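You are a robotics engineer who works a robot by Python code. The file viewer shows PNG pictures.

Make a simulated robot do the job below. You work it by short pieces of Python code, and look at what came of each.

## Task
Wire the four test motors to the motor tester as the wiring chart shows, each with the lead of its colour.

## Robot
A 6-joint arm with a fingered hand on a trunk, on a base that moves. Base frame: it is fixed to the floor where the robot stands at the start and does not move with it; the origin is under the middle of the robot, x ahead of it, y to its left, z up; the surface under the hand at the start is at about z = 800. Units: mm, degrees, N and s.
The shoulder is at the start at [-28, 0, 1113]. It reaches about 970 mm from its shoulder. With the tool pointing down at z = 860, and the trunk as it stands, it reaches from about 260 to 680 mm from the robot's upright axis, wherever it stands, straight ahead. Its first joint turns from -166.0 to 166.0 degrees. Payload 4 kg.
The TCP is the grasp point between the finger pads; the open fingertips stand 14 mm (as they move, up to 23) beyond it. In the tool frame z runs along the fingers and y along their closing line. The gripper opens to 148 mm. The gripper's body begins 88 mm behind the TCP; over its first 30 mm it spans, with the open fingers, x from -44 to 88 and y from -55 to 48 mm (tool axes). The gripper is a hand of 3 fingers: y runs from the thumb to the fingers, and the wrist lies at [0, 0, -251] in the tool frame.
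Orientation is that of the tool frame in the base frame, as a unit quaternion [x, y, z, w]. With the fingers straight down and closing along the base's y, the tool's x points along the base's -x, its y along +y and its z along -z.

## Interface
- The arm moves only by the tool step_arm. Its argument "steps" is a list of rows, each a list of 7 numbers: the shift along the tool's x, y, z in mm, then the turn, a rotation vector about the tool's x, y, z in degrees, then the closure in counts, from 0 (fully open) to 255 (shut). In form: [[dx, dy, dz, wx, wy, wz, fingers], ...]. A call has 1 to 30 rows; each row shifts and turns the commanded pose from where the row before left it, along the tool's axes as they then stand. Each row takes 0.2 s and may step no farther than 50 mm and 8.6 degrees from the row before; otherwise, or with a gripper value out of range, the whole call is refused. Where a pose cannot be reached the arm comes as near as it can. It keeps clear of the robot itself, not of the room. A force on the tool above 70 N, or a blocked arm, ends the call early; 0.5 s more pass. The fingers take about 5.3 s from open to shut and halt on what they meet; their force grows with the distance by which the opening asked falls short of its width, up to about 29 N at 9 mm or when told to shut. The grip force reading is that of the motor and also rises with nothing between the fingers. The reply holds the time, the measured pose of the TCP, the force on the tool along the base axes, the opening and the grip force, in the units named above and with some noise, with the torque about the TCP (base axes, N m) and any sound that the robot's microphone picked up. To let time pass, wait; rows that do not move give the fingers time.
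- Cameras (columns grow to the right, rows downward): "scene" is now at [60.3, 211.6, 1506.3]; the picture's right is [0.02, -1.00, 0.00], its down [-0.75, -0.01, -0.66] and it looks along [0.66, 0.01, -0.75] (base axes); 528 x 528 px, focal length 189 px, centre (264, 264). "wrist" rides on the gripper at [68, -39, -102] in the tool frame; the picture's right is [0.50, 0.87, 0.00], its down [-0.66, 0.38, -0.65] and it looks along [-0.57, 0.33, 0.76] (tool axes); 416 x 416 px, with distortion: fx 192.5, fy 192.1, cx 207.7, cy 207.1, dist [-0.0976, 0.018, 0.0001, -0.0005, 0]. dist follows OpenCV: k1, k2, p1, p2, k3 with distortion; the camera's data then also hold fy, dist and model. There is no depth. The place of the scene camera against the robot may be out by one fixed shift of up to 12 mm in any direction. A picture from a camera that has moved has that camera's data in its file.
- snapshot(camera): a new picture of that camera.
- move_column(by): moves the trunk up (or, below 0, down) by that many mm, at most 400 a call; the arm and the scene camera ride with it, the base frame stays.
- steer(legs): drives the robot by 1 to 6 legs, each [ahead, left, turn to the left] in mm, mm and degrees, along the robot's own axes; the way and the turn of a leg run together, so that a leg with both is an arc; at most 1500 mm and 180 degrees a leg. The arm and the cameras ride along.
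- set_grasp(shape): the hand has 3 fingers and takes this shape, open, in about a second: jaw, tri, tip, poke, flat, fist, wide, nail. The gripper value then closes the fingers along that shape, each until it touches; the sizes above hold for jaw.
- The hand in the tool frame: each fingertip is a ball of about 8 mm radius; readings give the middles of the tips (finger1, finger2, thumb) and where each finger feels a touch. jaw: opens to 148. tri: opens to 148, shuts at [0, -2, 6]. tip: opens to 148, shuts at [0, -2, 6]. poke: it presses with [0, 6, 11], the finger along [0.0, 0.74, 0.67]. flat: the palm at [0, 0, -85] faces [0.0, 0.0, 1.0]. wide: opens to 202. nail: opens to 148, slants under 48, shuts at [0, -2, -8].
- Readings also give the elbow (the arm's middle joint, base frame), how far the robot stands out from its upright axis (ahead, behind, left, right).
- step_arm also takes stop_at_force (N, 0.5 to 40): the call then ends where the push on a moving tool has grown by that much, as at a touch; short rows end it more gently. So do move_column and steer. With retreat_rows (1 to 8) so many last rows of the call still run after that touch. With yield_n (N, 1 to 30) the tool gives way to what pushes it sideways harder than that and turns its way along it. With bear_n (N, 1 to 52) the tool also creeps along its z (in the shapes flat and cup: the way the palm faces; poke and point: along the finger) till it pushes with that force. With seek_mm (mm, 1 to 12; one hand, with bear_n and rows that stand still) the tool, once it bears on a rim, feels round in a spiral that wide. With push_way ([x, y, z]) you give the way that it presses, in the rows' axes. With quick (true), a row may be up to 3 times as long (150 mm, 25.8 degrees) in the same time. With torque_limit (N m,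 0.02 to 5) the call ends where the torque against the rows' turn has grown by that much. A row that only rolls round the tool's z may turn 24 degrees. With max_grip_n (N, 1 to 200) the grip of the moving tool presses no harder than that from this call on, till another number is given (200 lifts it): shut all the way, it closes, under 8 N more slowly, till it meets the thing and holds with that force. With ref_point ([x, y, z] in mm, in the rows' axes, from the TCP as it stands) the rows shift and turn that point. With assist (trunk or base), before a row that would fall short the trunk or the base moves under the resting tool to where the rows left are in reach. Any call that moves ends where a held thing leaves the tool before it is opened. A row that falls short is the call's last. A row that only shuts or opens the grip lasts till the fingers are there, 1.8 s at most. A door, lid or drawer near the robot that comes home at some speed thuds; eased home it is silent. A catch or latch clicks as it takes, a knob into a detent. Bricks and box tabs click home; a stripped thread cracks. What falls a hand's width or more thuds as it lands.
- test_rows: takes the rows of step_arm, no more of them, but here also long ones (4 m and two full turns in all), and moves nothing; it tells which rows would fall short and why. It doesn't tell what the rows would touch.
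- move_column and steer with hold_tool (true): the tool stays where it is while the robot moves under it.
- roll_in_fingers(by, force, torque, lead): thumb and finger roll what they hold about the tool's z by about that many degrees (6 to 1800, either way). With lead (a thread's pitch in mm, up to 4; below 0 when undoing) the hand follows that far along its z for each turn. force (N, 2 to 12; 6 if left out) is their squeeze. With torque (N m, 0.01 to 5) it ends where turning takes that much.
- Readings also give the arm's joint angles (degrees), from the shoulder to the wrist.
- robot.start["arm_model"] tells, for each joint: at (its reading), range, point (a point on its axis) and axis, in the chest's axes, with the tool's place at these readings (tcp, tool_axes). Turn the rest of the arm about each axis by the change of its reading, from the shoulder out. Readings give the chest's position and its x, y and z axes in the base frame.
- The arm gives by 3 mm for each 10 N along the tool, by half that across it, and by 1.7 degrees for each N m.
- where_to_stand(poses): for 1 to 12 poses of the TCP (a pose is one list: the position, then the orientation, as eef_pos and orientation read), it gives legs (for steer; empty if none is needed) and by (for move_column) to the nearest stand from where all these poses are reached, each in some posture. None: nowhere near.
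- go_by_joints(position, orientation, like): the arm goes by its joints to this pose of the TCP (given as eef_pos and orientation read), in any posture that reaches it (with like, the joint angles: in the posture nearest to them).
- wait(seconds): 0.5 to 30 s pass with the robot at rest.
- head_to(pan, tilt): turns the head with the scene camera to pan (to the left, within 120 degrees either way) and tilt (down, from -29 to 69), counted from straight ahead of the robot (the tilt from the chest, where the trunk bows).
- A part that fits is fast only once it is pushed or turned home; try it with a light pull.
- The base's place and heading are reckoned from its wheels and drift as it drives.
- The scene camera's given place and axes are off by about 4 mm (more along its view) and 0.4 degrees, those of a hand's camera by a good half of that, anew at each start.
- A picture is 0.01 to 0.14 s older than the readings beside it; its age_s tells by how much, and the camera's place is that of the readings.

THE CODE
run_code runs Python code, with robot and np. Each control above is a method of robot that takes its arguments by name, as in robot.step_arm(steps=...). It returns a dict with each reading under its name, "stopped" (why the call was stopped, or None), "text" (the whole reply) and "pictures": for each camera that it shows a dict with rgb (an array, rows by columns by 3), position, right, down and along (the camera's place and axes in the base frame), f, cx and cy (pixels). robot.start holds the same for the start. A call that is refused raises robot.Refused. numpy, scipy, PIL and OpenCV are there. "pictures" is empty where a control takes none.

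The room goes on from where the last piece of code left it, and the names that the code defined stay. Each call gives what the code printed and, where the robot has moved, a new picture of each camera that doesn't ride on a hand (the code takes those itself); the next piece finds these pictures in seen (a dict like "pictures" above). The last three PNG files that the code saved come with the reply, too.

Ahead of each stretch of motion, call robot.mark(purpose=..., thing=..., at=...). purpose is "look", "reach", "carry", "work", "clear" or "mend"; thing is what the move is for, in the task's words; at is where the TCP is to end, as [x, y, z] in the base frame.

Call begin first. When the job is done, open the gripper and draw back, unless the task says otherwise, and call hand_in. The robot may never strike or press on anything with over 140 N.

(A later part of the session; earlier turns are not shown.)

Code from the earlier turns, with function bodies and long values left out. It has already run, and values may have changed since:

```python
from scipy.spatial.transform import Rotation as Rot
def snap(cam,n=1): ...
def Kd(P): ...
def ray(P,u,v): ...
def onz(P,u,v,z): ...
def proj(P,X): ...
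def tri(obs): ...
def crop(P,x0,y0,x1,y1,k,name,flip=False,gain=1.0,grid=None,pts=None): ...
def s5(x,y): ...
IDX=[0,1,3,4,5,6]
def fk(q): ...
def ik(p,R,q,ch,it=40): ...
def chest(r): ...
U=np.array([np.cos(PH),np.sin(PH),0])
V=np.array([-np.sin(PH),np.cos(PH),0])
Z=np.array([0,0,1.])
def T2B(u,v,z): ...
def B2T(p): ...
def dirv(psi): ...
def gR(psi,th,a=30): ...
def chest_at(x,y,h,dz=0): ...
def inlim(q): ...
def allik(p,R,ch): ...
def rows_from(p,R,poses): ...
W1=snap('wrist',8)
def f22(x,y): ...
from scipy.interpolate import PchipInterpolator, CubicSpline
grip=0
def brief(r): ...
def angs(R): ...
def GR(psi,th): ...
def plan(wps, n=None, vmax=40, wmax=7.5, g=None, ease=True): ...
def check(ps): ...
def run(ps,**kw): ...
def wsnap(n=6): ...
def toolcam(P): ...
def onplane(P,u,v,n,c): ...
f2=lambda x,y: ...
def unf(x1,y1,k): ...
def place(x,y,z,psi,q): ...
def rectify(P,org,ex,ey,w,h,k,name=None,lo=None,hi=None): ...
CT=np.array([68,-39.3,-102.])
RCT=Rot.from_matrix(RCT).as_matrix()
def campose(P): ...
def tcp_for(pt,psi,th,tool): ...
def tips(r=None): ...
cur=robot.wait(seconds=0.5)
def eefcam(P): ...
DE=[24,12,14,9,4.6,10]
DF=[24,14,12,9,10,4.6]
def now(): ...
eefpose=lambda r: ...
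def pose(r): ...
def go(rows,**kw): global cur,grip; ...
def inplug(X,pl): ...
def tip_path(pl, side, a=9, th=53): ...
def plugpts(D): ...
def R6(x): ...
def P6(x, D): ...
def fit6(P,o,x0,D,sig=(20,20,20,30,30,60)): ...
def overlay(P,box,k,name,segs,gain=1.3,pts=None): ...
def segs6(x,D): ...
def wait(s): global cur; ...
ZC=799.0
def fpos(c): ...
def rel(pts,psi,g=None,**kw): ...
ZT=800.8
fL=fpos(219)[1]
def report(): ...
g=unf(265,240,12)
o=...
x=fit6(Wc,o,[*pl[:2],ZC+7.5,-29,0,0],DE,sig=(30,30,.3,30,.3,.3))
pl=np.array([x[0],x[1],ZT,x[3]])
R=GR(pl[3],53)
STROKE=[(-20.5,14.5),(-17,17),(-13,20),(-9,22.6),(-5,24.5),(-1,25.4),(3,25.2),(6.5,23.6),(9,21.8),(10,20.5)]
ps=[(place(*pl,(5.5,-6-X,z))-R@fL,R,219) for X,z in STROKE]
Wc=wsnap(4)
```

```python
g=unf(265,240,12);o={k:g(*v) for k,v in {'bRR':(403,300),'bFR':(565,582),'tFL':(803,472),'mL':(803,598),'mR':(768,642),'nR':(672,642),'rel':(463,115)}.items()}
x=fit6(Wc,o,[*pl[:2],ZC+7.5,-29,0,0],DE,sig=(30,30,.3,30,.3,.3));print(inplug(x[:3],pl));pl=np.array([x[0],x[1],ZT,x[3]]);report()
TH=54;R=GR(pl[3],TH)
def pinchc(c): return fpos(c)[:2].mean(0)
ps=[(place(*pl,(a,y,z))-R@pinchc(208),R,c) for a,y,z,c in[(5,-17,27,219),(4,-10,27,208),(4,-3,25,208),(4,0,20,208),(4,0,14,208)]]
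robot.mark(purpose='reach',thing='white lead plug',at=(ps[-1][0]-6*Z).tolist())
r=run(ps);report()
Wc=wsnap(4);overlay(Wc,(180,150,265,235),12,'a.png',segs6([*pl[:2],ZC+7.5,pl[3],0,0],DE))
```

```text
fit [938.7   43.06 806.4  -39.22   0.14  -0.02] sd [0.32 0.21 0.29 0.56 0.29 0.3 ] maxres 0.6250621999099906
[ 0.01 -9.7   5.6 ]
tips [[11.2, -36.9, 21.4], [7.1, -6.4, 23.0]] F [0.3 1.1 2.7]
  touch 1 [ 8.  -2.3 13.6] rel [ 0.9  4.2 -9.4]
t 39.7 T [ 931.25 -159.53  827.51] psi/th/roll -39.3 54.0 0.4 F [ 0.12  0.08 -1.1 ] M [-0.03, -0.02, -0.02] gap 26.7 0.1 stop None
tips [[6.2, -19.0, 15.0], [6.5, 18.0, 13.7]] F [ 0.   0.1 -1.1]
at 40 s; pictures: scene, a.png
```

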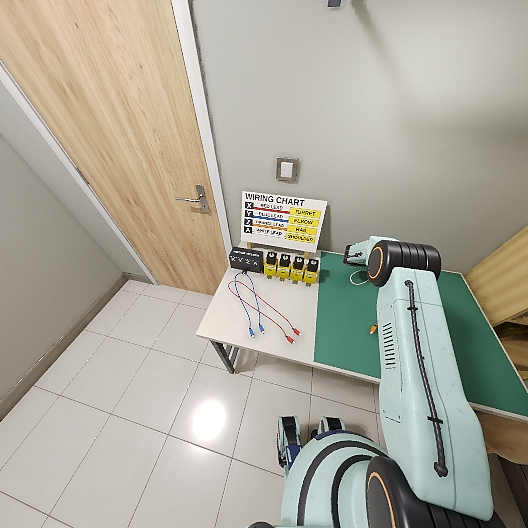

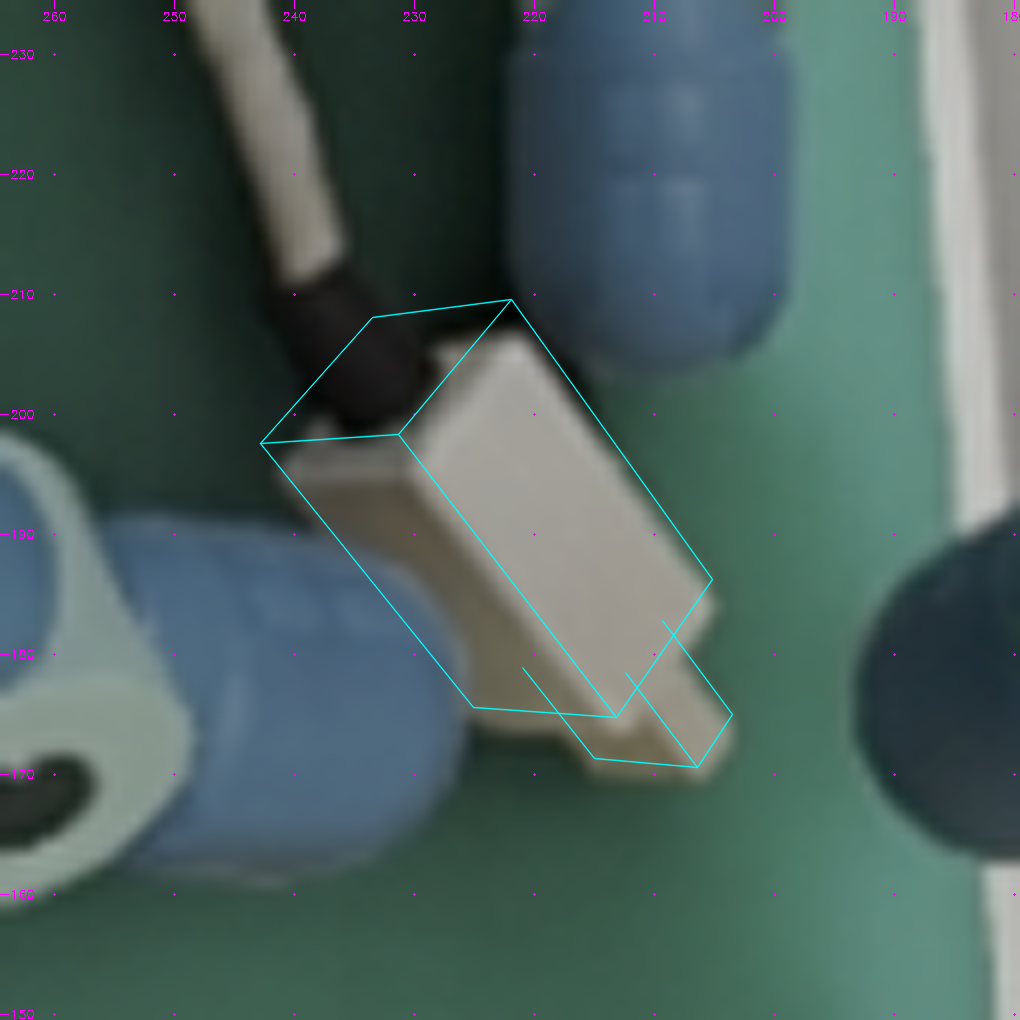

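```python
pl[:3]=place(*pl,(1.3,-.3,0))
r=rel([(0,0,-3,214),(0,0,-5.5,220),(0,0,-7,226),(0,0,-7,255),(0,0,-7,255)],pl[3],max_grip_n=14);report();print(r['text'])
Wc=wsnap(4);overlay(Wc,(180,150,265,235),12,'a.png',segs6([*pl[:2],ZC+7.5,pl[3],0,0],DE));crop(Wc,0,0,416,416,2,'b.png',flip=True)
```

```text
t 41.1 T [ 931.97 -159.55  820.84] psi/th/roll -39.3 54.0 0.3 F [-1.17  0.25 -0.3 ] M [0.0, 0.0, -0.02] gap 20.0 13.9 stop None
tips [[6.4, -11.6, 16.7], [8.7, 10.7, 16.9]] F [-0.9 -0.8 -0.3]
  touch 0 [ 6.6 -6.4 16.1] rel [ 0.2  5.2 -0.6]
  touch 1 [ 8.6  6.2 17.1] rel [-0.1 -4.5  0.2]
  touch 2 [11.7 -0.4 20. ] rel [ 0.8 -0.5 -6.1]
time_s: 41.1
eef_pos: [944.6, 38.8, 821.9]
orientation: [-0.384, 0.805, -0.41, 0.193]
force: [-1.2, 0.0, -0.3]
mean force: [-0.39, -0.05, 0.22]
moment: [0.0, 0.0, -0.02]
finger_gap: 20.0
finger_force: 13.9
shape: jaw
fingertips: [[11.6, 3.0, 1.7], [-10.7, 1.4, 3.4], [-0.1, -7.4, -0.2]]
touch: [[6.4, 3.3, 2.2], [-6.2, 1.3, 3.2], [0.4, -2.9, 4.0]]
joint angles: [12.2, 62.7, 0.0, 67.3, -86.8, 38.1, -56.2]
elbow: [531.4, 117.2, 1202.0]
joints allow a turn about the tool's z of: [230.0, -110.0]
trunk travel left (down, up): [-264.0, 53.0]
robot x, y, heading: [198.6, 52.3, 24.5]
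stands out: [706.0, 285.0, 333.0, 335.0]
chest position: [148.8, 26.2, 1118.0]
chest axes: [[0.9016, 0.4082, -0.1431], [-0.4125, 0.911, 0.0], [0.1304, 0.059, 0.9897]]
head pan, tilt: [1.1, 48.3]
at 41 s; pictures: scene, a.png, b.png
```

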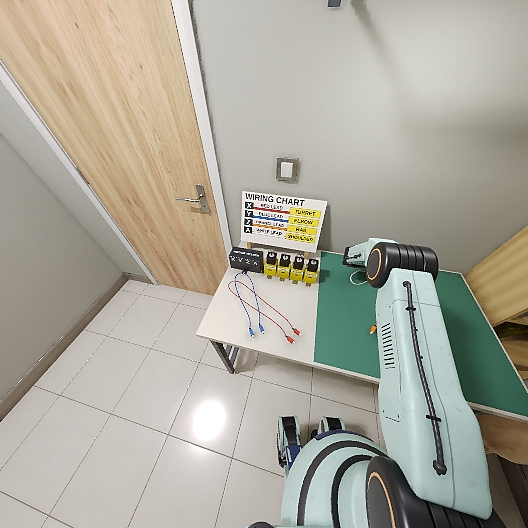

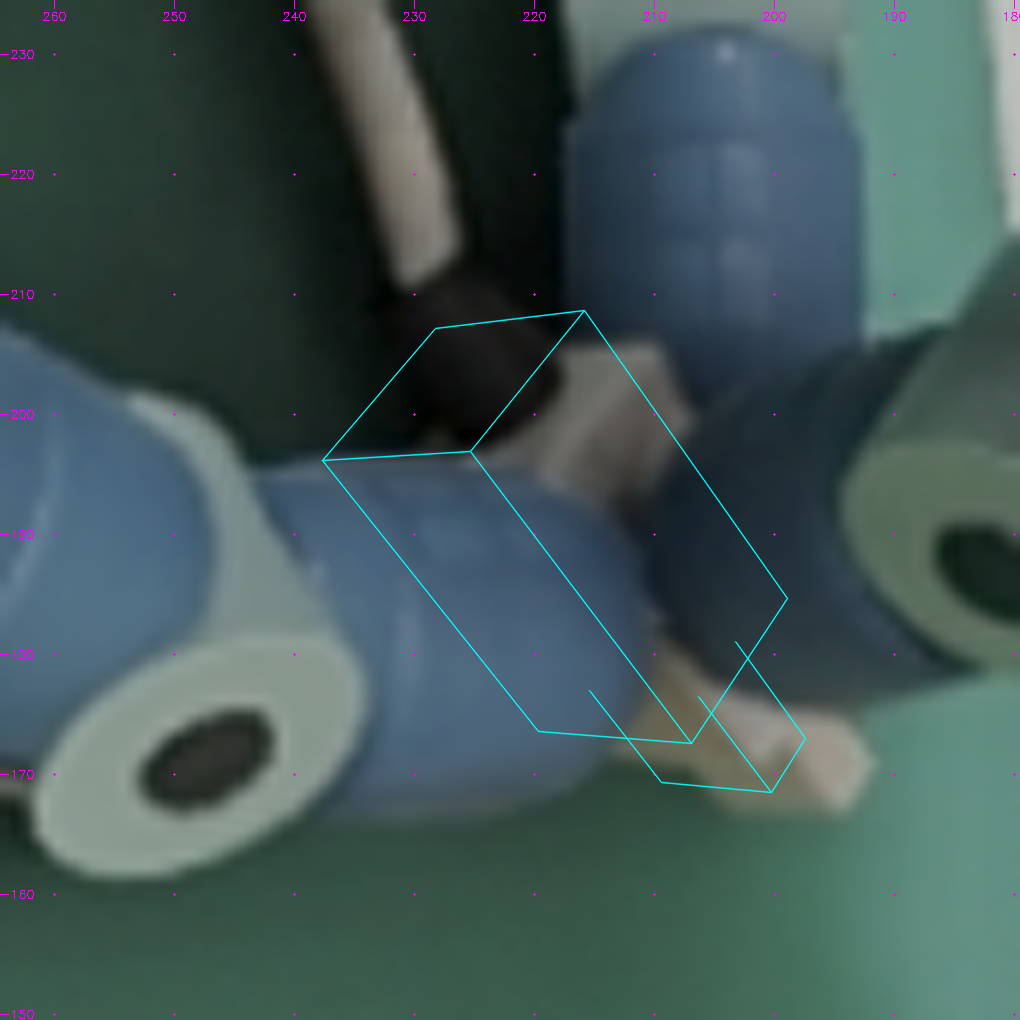

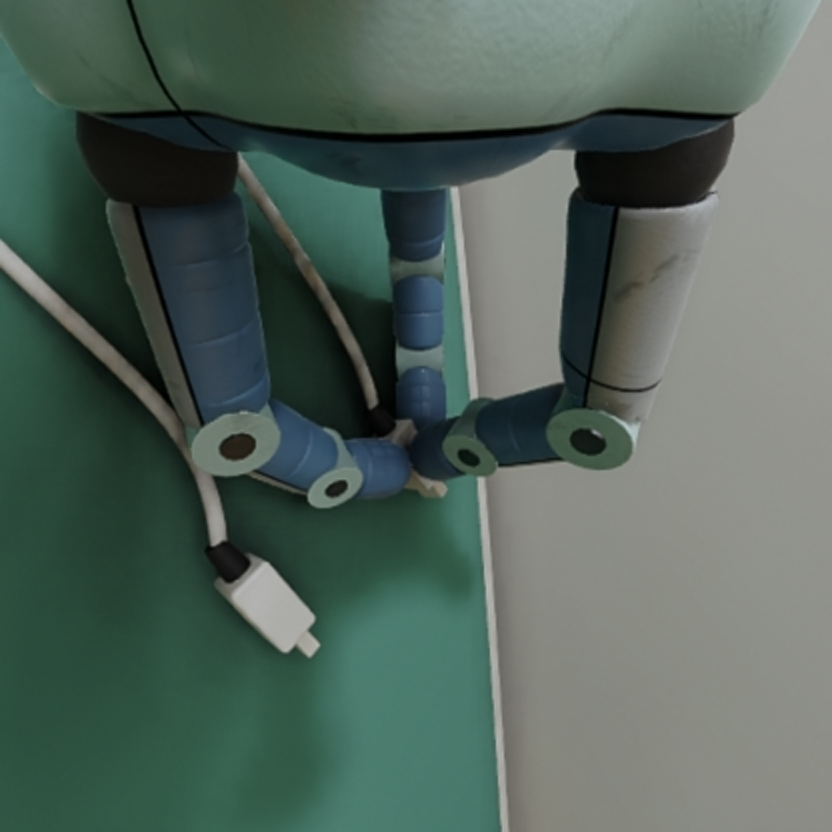

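```python
robot.mark(purpose='carry',thing='white lead plug to tester socket A',at=T2B(750,395,840).tolist())
p,R=pose(cur)
ps=plan([(p+25*Z-5*U,-39,54),(T2B(860,-110,900),-30,54)],vmax=18);check(ps)
r=run(ps);print(r['fingertips'],r.get('touch'))
Wc=wsnap(8);overlay(Wc,(175,145,250,220),14,'a.png',[]);crop(Wc,0,0,416,416,2,'b.png',flip=True)
Sb=snap('scene',4);crop(Sb,300,220,420,320,8,'c.png',grid=10)
```

```text
n 10 qmin [   9.61   42.79   67.89 -106.8    35.5   -56.03] qmax [ 12.4   62.08  97.1  -87.08  37.93 -38.19] maxstep [0.6  2.85 4.31 3.76 0.53 3.45]
t 43.6 T [ 858.66 -109.63  899.12] psi/th/roll -30.1 54.0 0.0 F [-0.06  0.22 -0.9 ] M [0.03, 0.02, 0.03] gap 19.4 14.5 stop None
[[11.6, 3.0, 1.7], [-11.4, 2.7, 2.3], [-0.1, -7.4, -0.2]] [[5.5, 3.5, 1.7], [-6.4, 2.9, 2.6], [-0.3, -2.3, 3.3]]
at 44 s; pictures: scene, a.png, b.png, c.png
```

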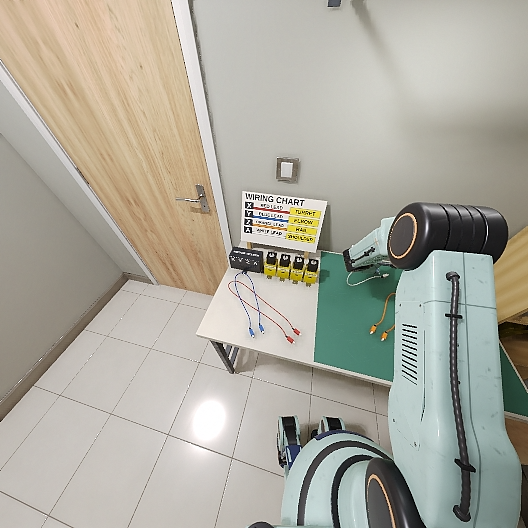

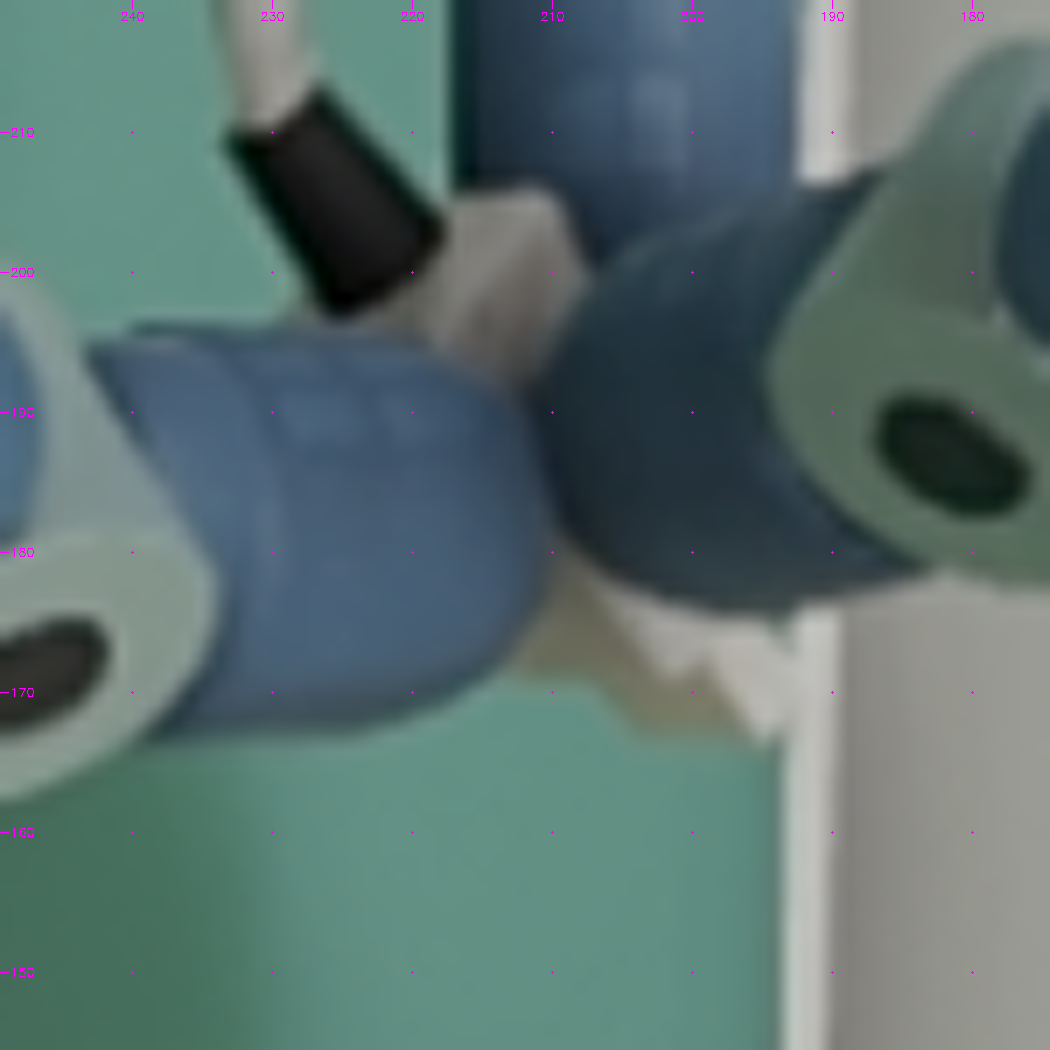

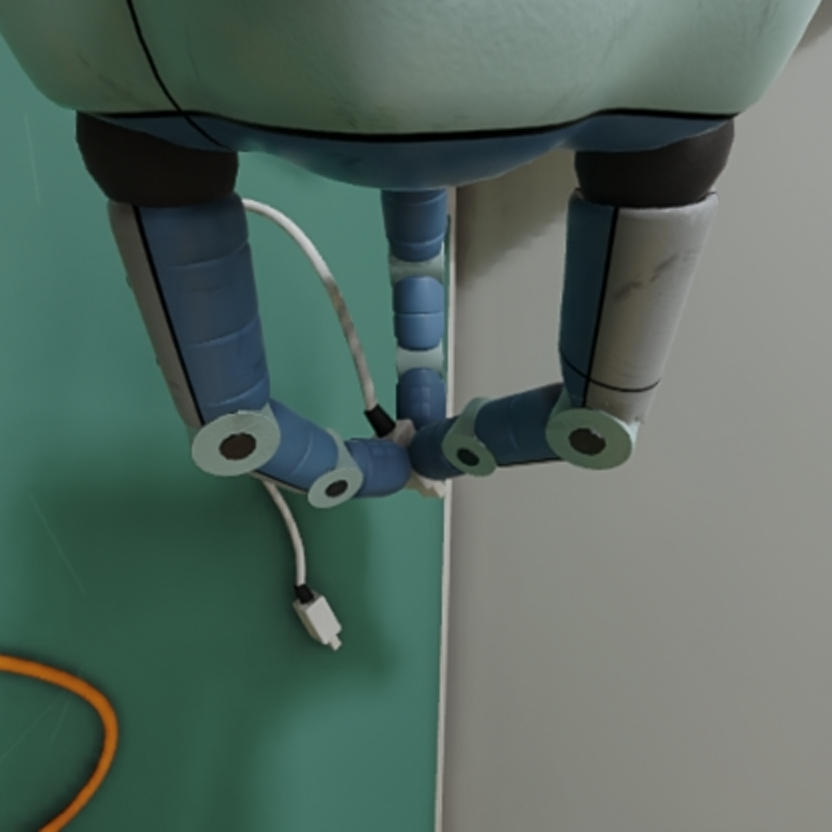

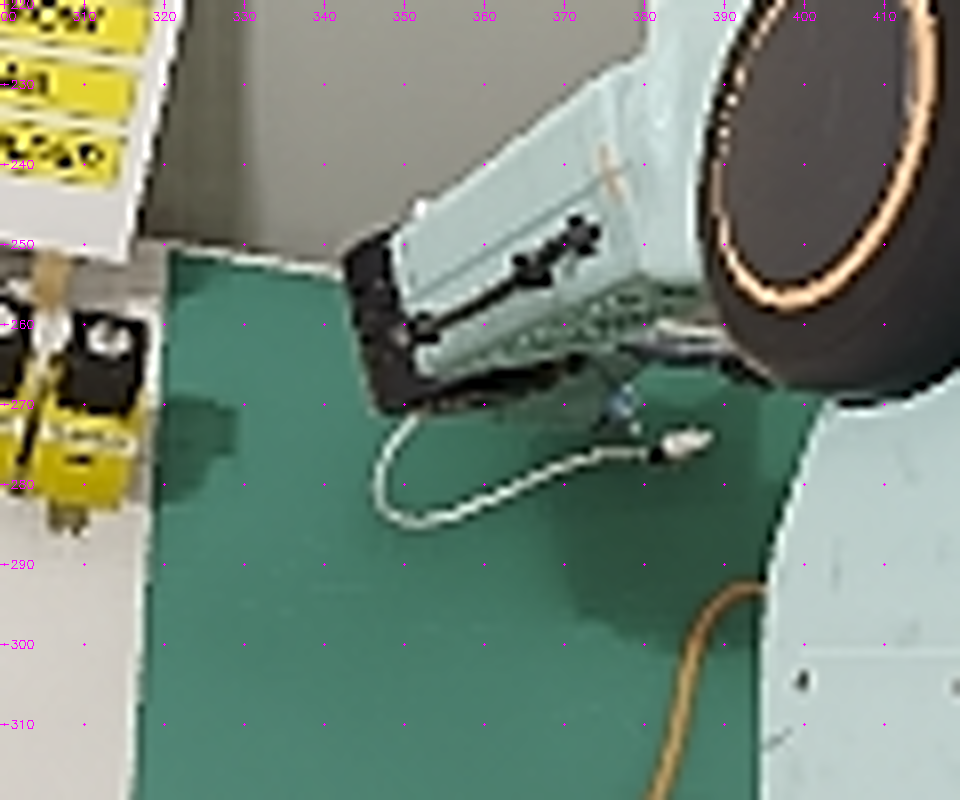

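```python
def handcam(P,Rpt):
    # camera in a frame that rides with the tool: origin TCP, axes of the nominal on-edge plug
    Q=dict(P);Q['position']=Rpt@CT
    for i,k in enumerate(('right','down','along')):Q[k]=Rpt@RCT[:,i]
    return Q
Rpt=GR(0,54);H=handcam(Wc,Rpt)
g=unf(250,220,14);o={k:g(*v) for k,v in {'tRL':(553,183),'bFR':(510,680),'tFR':(672,682),'jR':(595,685),'nR':(640,741),'mR':(768,749),'rel':(272,113)}.items()}
o['mL']=unf(265,235,12)(877,762)
xh=fit6(H,o,[-6,0,-7,0,0,0],DE,sig=(30,.5,30,10,10,10))
overlay(H,(175,145,250,220),14,'a.png',segs6(xh,DE))
print('tips',(np.array(cur['fingertips'])@Rpt.T-xh[:3])@R6(xh));print('touch',(np.array(cur['touch'])@Rpt.T-xh[:3])@R6(xh))
Tc=handcam(Wc,np.eye(3))
for nm,az,sg,pts in [('f1',30,-1,{'pip':((237,446),11),'dip':((335,489),11),'base':((183,205),0)}),('th',-90,1,{'pip':((591,441),9.5),'dip':((468,457),8.5),'base':((643,205),0)})]:
    e=dirv(az);n=sg*np.cross(Z,e)
    for k,(px,off) in pts.items():
        X=onplane(Tc,*f2(*px),n,off);print(nm,k,round(X@e,1),round(X[2],1))
print('hub dia',np.linalg.norm(onplane(Tc,*f2(548,438),n,9.5)-onplane(Tc,*f2(634,443),n,9.5)))
def TR(psi,e,roll,Rpt): return Rot.from_euler('ZYX',[psi,e,roll],degrees=True).as_matrix()@Rpt
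ch=chest(cur)
for nm,v in(('A',392),('Z',428),('Y',464),('X',500)):
    R=TR(12,13,-90,Rpt);p=T2B(752,v,843);print(nm,[(q[IDX].round(),bool(inlim(q))) for q in allik(p,R,ch)])
    print(robot.test_rows(steps=rows_from(*pose(cur),[(p,R,255)]))['text'])
for nm,v in(('A',392),('SH',325),('RAIL',265),('EL',205),('TU',143)):
    for a,ro in((30,90),(-90,-90)):
        R=TR(12,13,ro,gR(0,54,a));p=T2B(752,v,843);print(nm,a,[(q[IDX].round(),bool(inlim(q))) for q in allik(p,R,ch)])
```

```text
fit [ -3.63   0.84 -11.82  -1.62  -4.14  -0.54] sd [0.41 0.43 0.66 0.6  0.77 1.32] maxres 3.249864390380367
tips [[  4.19 -12.42   8.  ]
 [  4.19  10.59   8.11]
 [  9.1   -0.69  17.31]]
touch [[ 3.69 -6.33  7.69]
 [ 4.43  5.6   7.7 ]
 [ 8.49 -0.43 11.16]]
f1 pip 47.8 -40.7
f1 dip 31.6 -10.1
f1 base 39.7 -82.2
th pip 47.1 -40.3
th dip 21.7 -15.3
th base 39.1 -82.0
hub dia 17.285379952199598
A [(array([-41.,  81.,  46.,  94., -87.,  35.]), True), (array([ -41.,   81.,   46.,  -86.,   87., -145.]), True)]
every row is in reach
fingertips at the last pose, as now bent (base frame): [[657.0, 537.0, 858.0], [653.0, 535.0, 836.0], [657.0, 547.0, 846.0]]
Z [(array([-43.,  92.,  22.,  95., -89.,  22.]), True), (array([ -43.,   92.,   22.,  -85.,   89., -158.]), True), (array([-43., 101.,   2.,  95., -90.,  12.]), True)]
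every row is in reach
fingertips at the last pose, as now bent (base frame): [[649.0, 572.0, 858.0], [645.0, 571.0, 837.0], [649.0, 582.0, 846.0]]
Y []
would fall short: row 1 (row 1: the arm is stretched; short by 39.0 mm and 7.0 degrees; the last pose is in reach with the trunk moved by -150.0 mm; with assist the robot looks for a place from which the rows are in reach)
fingertips at the last pose, as now bent (base frame): [[641.0, 607.0, 858.0], [637.0, 606.0, 837.0], [641.0, 617.0, 846.0]]
X []
would fall short: row 1 (row 1: the arm is stretched; short by 87.0 mm and 14.0 degrees; no clear posture reaches the last pose from here; it does with the base 71.0 mm ahead and 71.0 to the left and the trunk moved by -150.0; it does with the tool turned by [7.0, 1.0, 29.0] degrees about the base axes; with assist the robot looks for a place from which the rows are in reach)
fingertips at the last pose, as now bent (base frame): [[634.0, 642.0, 858.0], [630.0, 641.0, 837.0], [634.0, 653.0, 847.0]]
A 30 [(array([-19.,  59., 105.,  -5., -71., 156.]), True), (array([-20.,  59., 105., 175.,  71., -24.]), False)]
A -90 [(array([-41.,  81.,  46.,  94., -87.,  35.]), True), (array([ -41.,   81.,   46.,  -86.,   87., -145.]), True)]
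SH 30 [(array([-12.,  58., 111., -12., -76., 157.]), True), (array([-12.,  58., 111., 168.,  76., -23.]), False)]
SH -90 [(array([-38.,  72.,  67.,  90., -83.,  47.]), True), (array([ -38.,   72.,   67.,  -90.,   83., -133.]), True)]
RAIL 30 [(array([ -5.,  57., 115., -20., -80., 157.]), True), (array([ -5.,  57., 115., 160.,  80., -23.]), True)]
RAIL -90 [(array([ -34.,   67.,   80.,  -94.,   81., -124.]), True), (array([-34.,  67.,  80.,  86., -81.,  56.]), True)]
EL 30 [(array([  4.,  57., 117., -28., -82., 157.]), True), (array([  3.,  57., 117., 152.,  82., -23.]), True)]
EL -90 [(array([ -29.,   63.,   91.,  -99.,   80., -117.]), True), (array([-29.,  63.,  91.,  81., -80.,  63.]), True)]
TU 30 [(array([ 12.,  57., 118., -36., -83., 157.]), True), (array([ 12.,  57., 118., 144.,  83., -23.]), True)]
TU -90 [(array([ -24.,   61.,   99., -105.,   79., -111.]), True), (array([-24.,  61.,  99.,  75., -79.,  69.]), True)]
at 44 s; pictures: scene, a.png
```

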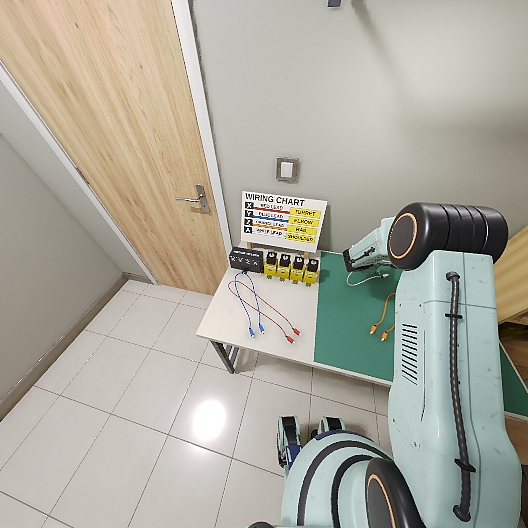

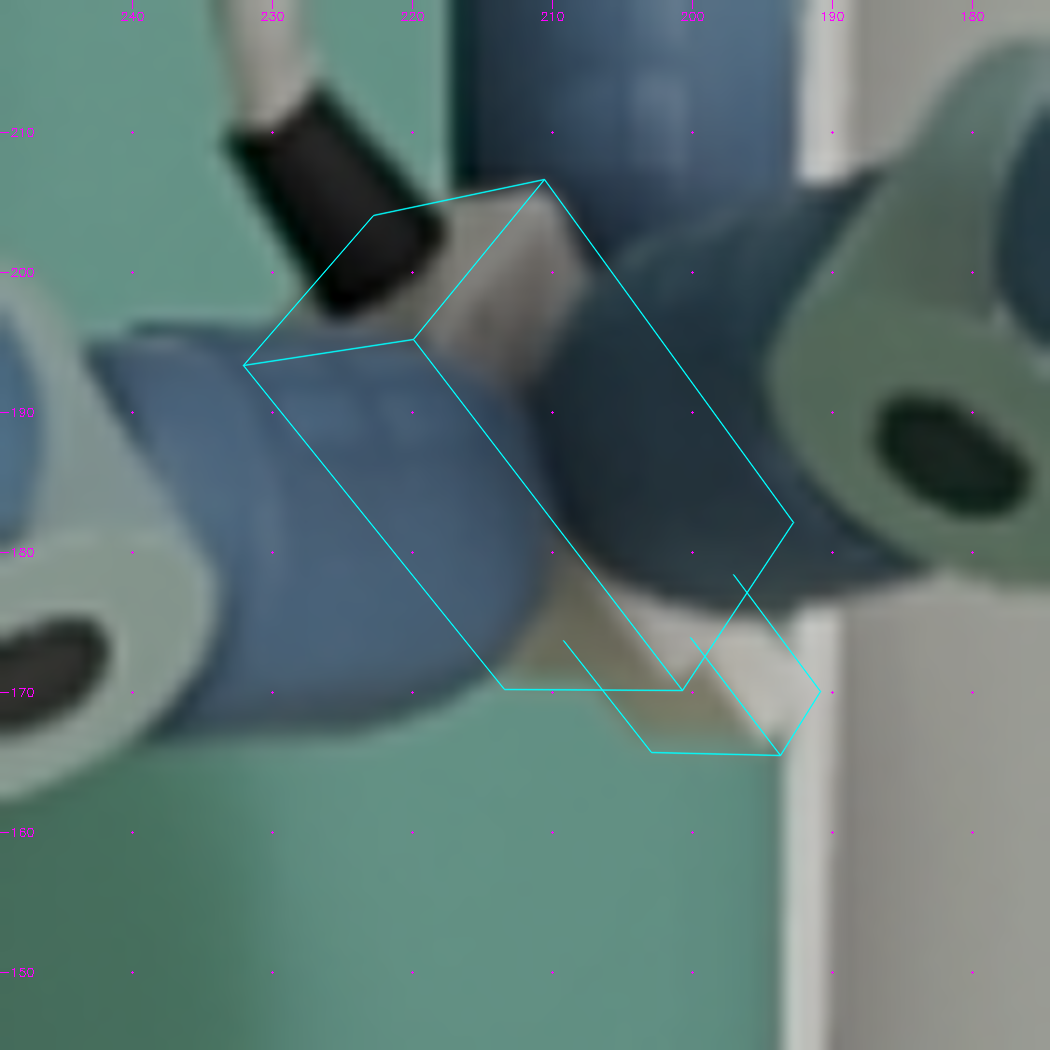

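```python
o.pop('mL');xh=fit6(H,o,[-6,0,-7,0,0,0],DE,sig=(30,30,30,10,10,10))
def sethold(xh,Rpt0):
    global RPT,TIP
    RPT=R6(xh).T@Rpt0; TIP=Rpt0.T@(xh[:3]+R6(xh)@[33,0,0])
sethold(xh,Rpt);print(TIP)
def state():
    p,R=pose(cur);return np.r_[B2T(p+R@TIP),Rot.from_matrix(R@RPT.T).as_euler('ZYX',degrees=True)]
def topose(y,g=None):
    R=TR(*y[3:6],RPT);return (T2B(*y[:3])-R@TIP,R,grip if g is None else g)
def plan2(wps,n=None,vmax=35,wmax=7,g=None,ease=True):
    s0=state();s0[3]+=360*round((wps[0][3]-s0[3])/360)
    X=np.array([s0]+list(wps),float)
    cost=lambda D:np.maximum(np.linalg.norm(D[:,:3],axis=1)/vmax,np.linalg.norm(D[:,3:],axis=1)/wmax)
    s=np.r_[0,np.cumsum(cost(np.diff(X,axis=0))+1e-6)]
    Y=PchipInterpolator(s,X)(np.linspace(0,s[-1],400));ss=np.r_[0,np.cumsum(cost(np.diff(Y,axis=0))+1e-9)]
    if n is None: n=int(np.ceil(ss[-1]))+(2 if ease else 0)
    wv=np.ones(n)
    if ease and n>=4: wv[[0,-1]]=.35;wv[[1,-2]]=.7
    t=np.cumsum(wv)/wv.sum()*ss[-1]
    return [topose(y,g) for y in np.stack([np.interp(t,ss,Y[:,i]) for i in range(6)],1)]
print(state())
ps=plan2([[745,-20,925,-8,0,-10],[705,180,910,6,10,-60],[725,385,868,12,13,-90]]);check(ps)
print(robot.test_rows(steps=rows_from(*pose(cur),ps))['text'])
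for p,R,_ in ps[::3]: print(B2T(p),B2T(p-251*R[:,2]),B2T(p+R@CT))
```

```text
fit [ -1.69   3.3  -15.09  -4.41  -7.16   0.73] sd [0.74 0.84 1.2  0.95 1.11 1.44] maxres 3.0323824973281717
[-0.78 -9.32 31.5 ]
[ 882.15 -129.8   888.15  -34.48   -7.18    0.69]
n 21 qmin [ -45.33   21.03   47.45 -131.57   31.36 -149.73] qmax [  9.54  76.82 129.07 -73.73  94.51 -26.05] maxstep [ 5.32  6.47 10.84 11.51  5.79 13.28]
every row is in reach
fingertips at the last pose, as now bent (base frame): [[602.0, 533.0, 893.0], [596.0, 531.0, 871.0], [602.0, 542.0, 880.0]]
[ 847.84 -104.8   902.49] [ 693.79   25.87 1051.46] [ 759.19 -118.63  994.81]
[768.1  -62.91 927.14] [ 600.01   31.14 1088.08] [ 693.05  -95.11 1026.66]
[708.72  13.46 940.41] [ 547.28   94.11 1114.85] [ 657.85  -17.69 1054.49]
[689.63  88.04 937.05] [ 542.98  202.71 1105.41] [ 659.57   89.08 1062.22]
[680.34 163.49 928.8 ] [ 536.03  313.41 1069.16] [ 662.02  203.31 1049.85]
[681.1  264.32 912.2 ] [ 525.01  432.94 1013.21] [ 663.57  337.24 1016.83]
[691.5  365.04 886.9 ] [521.2  537.39 952.43] [668.74 458.63 972.33]
at 44 s; pictures: scene
```

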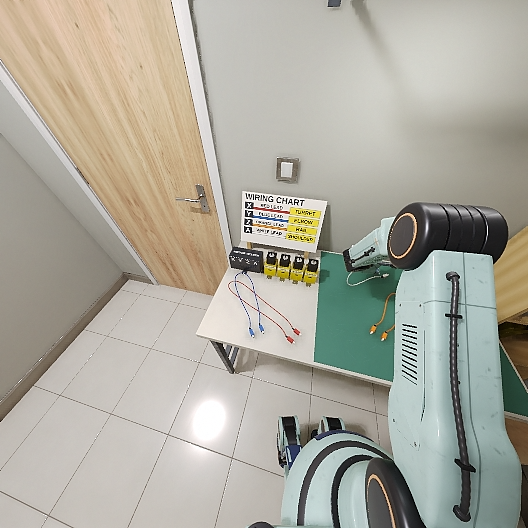

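```python
M=P6(xh,DE);print({k:(proj(H,M[k])[0]-v).round(1) for k,v in o.items()})
o2_=dict(o);o2_.pop('rel');xh=fit6(H,o2_,[-6,0,-7,0,0,0],DE,sig=(30,30,30,10,10,10))
xh=fit6(H,o2_,[-6,0,-7,0,0,0],DE,sig=(30,.3,30,2,10,2))
M=P6(xh,DE);print({k:(proj(H,M[k])[0]-v).round(1) for k,v in o.items()})
overlay(H,(175,145,250,220),14,'a.png',segs6(xh,DE)+[(M['rel'],xh[:3])])
```

```text
{'tRL': array([0.7, 0.2]), 'bFR': array([ 0.1, -0.7]), 'tFR': array([-0.1, -0.1]), 'jR': array([2., 3.]), 'nR': array([-1.1, -1.2]), 'mR': array([-0.6, -0.6]), 'rel': array([-0.9, -0.6])}
fit [  1.64   6.61 -19.24  -6.2   -7.71  -0.35] sd [1.11 1.18 1.59 1.26 1.19 1.57] maxres 2.8667643172748285
fit [ -3.63   0.39 -11.35  -0.97  -3.56   0.06] sd [0.41 0.29 0.56 0.69 0.8  1.16] maxres 3.1148132192551543
{'tRL': array([ 0.5, -0.1]), 'bFR': array([ 0.4, -0.8]), 'tFR': array([-0.9, -1. ]), 'jR': array([2.2, 3.1]), 'nR': array([-0.9, -0.8]), 'mR': array([-1. , -0.7]), 'rel': array([-0.3, -1. ])}
at 44 s; pictures: a.png
```

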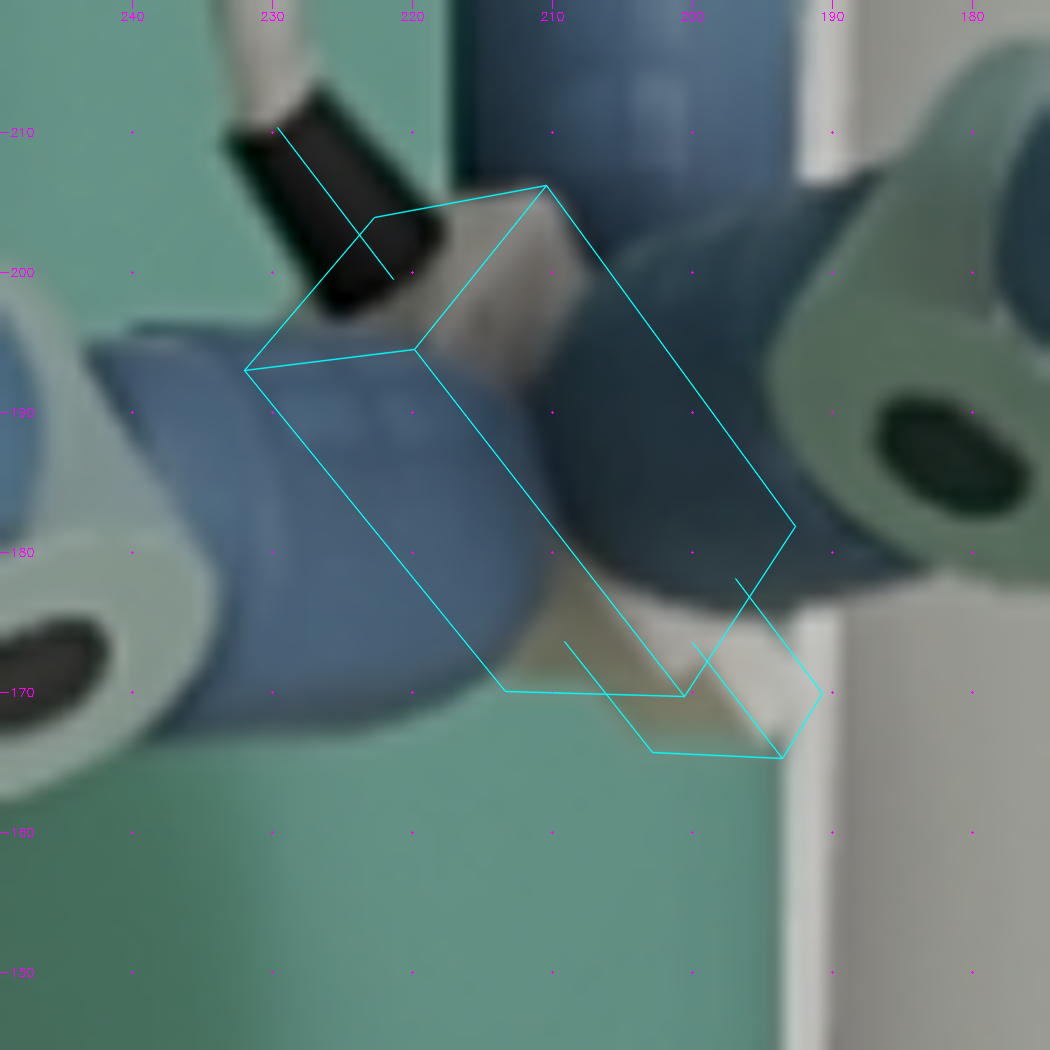

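```python
o.pop('jR');xh=fit6(H,o,[-6,0,-7,0,0,0],DE,sig=(30,30,30,10,10,10))
xh=fit6(H,o,[-6,0,-7,0,0,0],DE,sig=(30,1,30,2,10,2));sethold(xh,Rpt);print(TIP,state())
ps=plan2([[745,-20,925,-8,0,-10],[705,180,910,6,10,-60],[725,385,868,12,13,-90]],n=27);check(ps)
r=run(ps);print(r['fingertips'],r.get('touch'),r['joint angles']);print(state())
Wc=wsnap(10);crop(Wc,130,110,270,250,7,'a.png',flip=True,grid=10,gain=1.5);crop(Wc,0,0,416,416,2,'b.png',flip=True,grid=20)
Sb=snap('scene',4);crop(Sb,200,220,340,350,7,'c.png',grid=10)
```

```text
fit [ -3.29   1.66 -12.66  -1.7   -3.5    1.43] sd [0.78 0.92 1.31 0.94 1.12 1.49] maxres 0.7377892561467831
fit [ -3.95   0.81 -11.52  -0.91  -2.58   0.95] sd [0.58 0.66 0.96 0.72 0.89 1.2 ] maxres 0.8662591181333994
[-0.28 -8.94 29.37] [ 880.38 -128.86  889.09  -30.99   -2.6     0.91]
n 27 qmin [ -45.53   24.2    56.73 -130.13   35.55 -141.94] qmax [  9.4   73.95 130.22 -79.61  91.47 -24.6 ] maxstep [4.12 4.52 7.74 6.73 3.72 8.25]
t 49.5 T [695.3  395.1  877.75] psi/th/roll 105.0 -74.5 75.8 F [ 0.49 -0.1  -1.1 ] M [0.0, 0.01, 0.0] gap 18.9 14.2 stop None
[[10.9, 3.5, 3.2], [-11.4, 2.7, 2.3], [-0.6, -7.8, 1.4]] [[6.2, 2.5, 3.2], [-6.1, 2.7, 3.5], [0.4, -1.4, 4.6]] [-45.7, 73.0, 0.0, 57.7, -81.6, 91.4, -141.9]
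[722.91 383.74 870.61  11.95  13.29 -89.85]
at 50 s; pictures: scene, a.png, b.png, c.png
```

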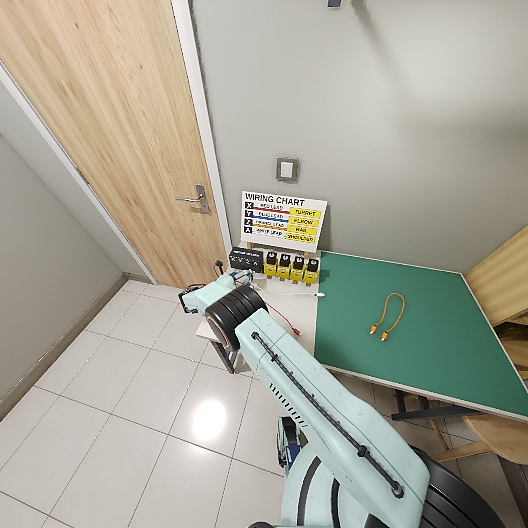

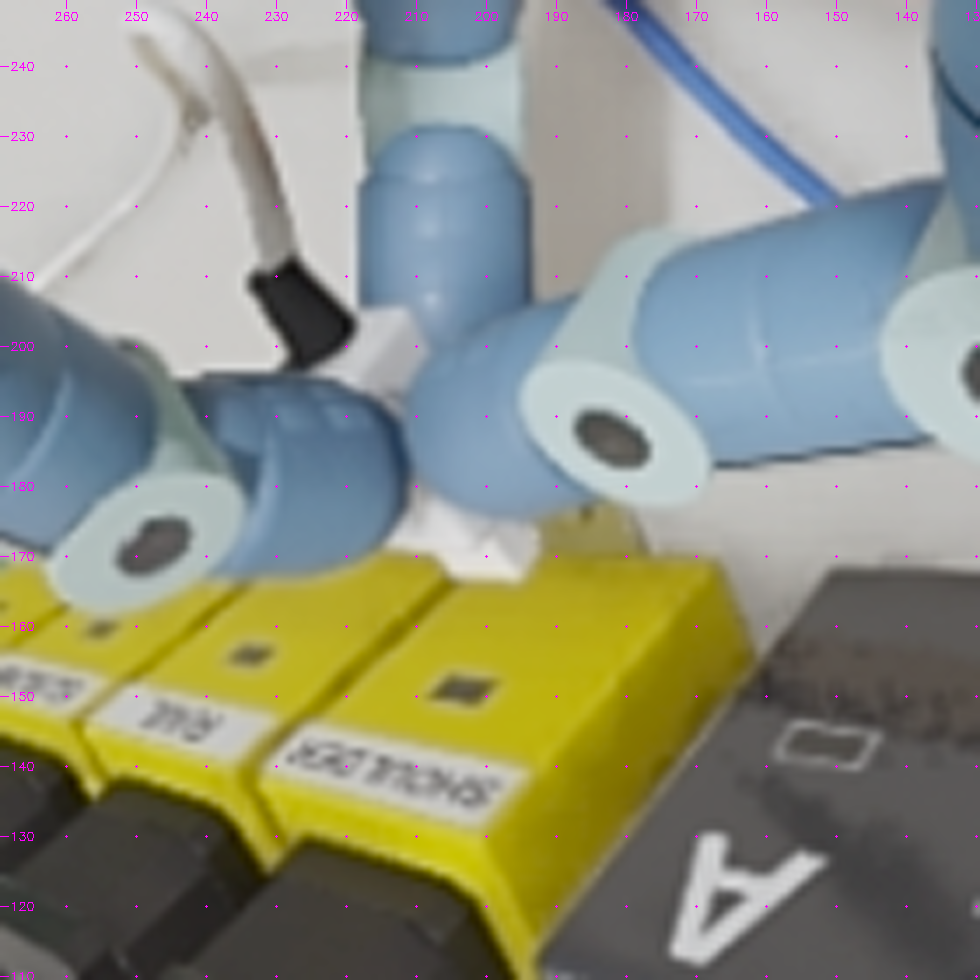

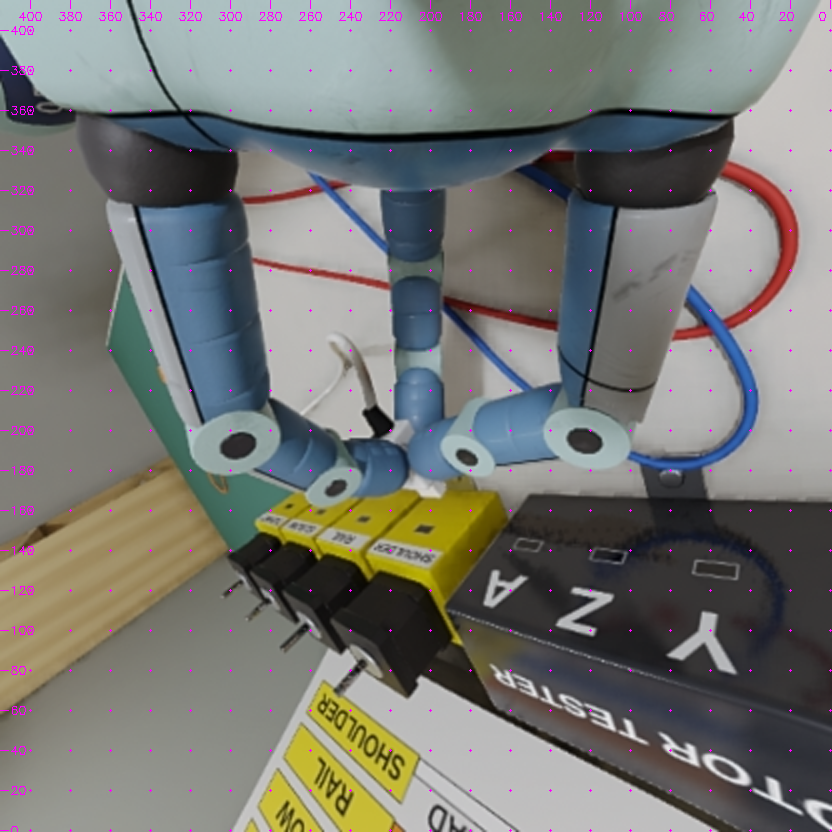

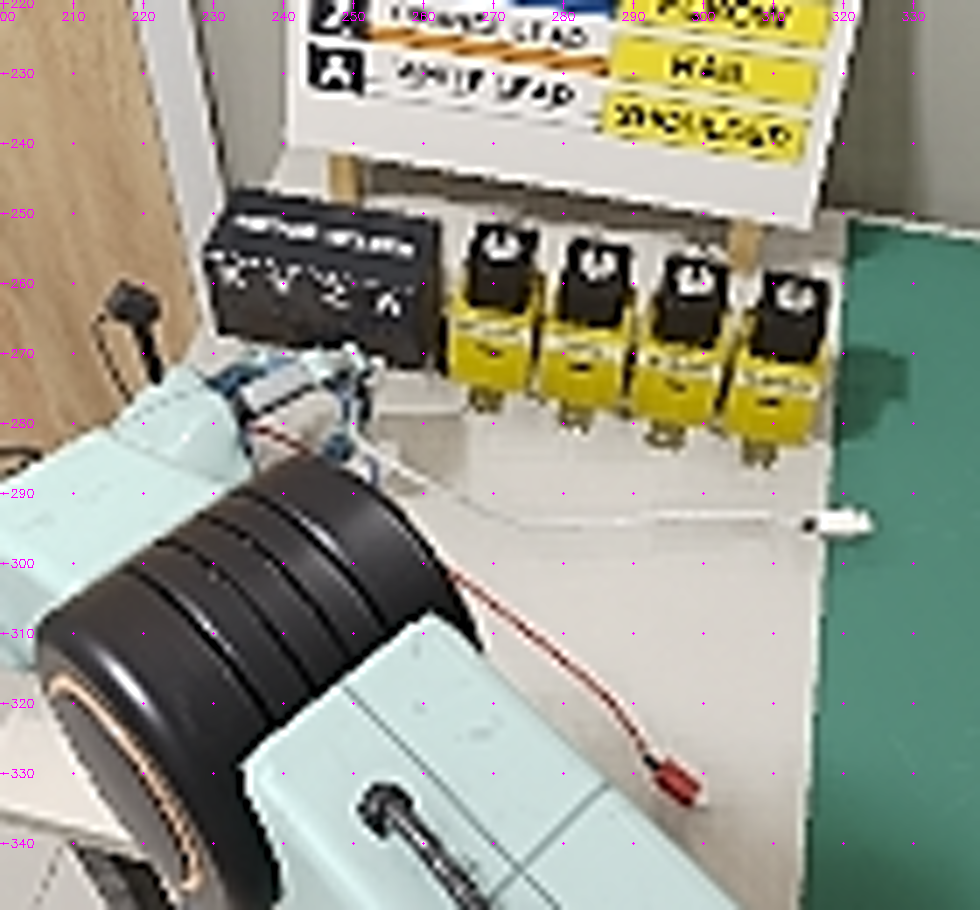

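```python
WA1=Wc
crop(WA1,35,100,175,190,8,'a.png',grid=10,gain=1.5);crop(WA1,140,100,290,190,7,'b.png',grid=10,gain=1.2)
for uv in[(151,168),(100,167),(20,165.5),(166.5,169),(205,169)]: print(B2T(onz(WA1,*uv,799.3)))
for k,a,b in[('SH',(147.8,186.6),(203.2,151)),('RAIL',(123.3,171),(233.7,155.8)),('EL',(97.3,153.8),(255,159.5)),('TR',(161.7,210.5),(193,111)),('BR',(166.8,189),(151,168))]:
    X,e=tri([(W1,*a),(WA1,*b)]);print(k,B2T(X),e)
rectify(WA1,T2B(768,480,890),-V,-Z,190,100,5.5,'c.png',lo=0,hi=200);
```

```text
[774.22 370.54 799.3 ]
[773.24 425.94 799.3 ]
[772.89 484.82 799.3 ]
[773.71 349.36 799.3 ]
[776.94 279.11 799.3 ]
SH [769.19 325.1  841.65] [array([-0.2,  0.4]), array([0. , 0.9])]
RAIL [769.15 263.82 842.02] [array([-0.2,  0.4]), array([-0. ,  0.8])]
EL [768.36 203.83 842.29] [array([-0.3,  0.6]), array([-0. ,  0.8])]
TR [771.69 373.82 883.96] [array([-0.1,  0.4]), array([0. , 1.3])]
BR [772.64 372.2  801.49] [array([ 0., -0.]), array([ 0., -0.])]
at 50 s; pictures: a.png, b.png, c.png
```

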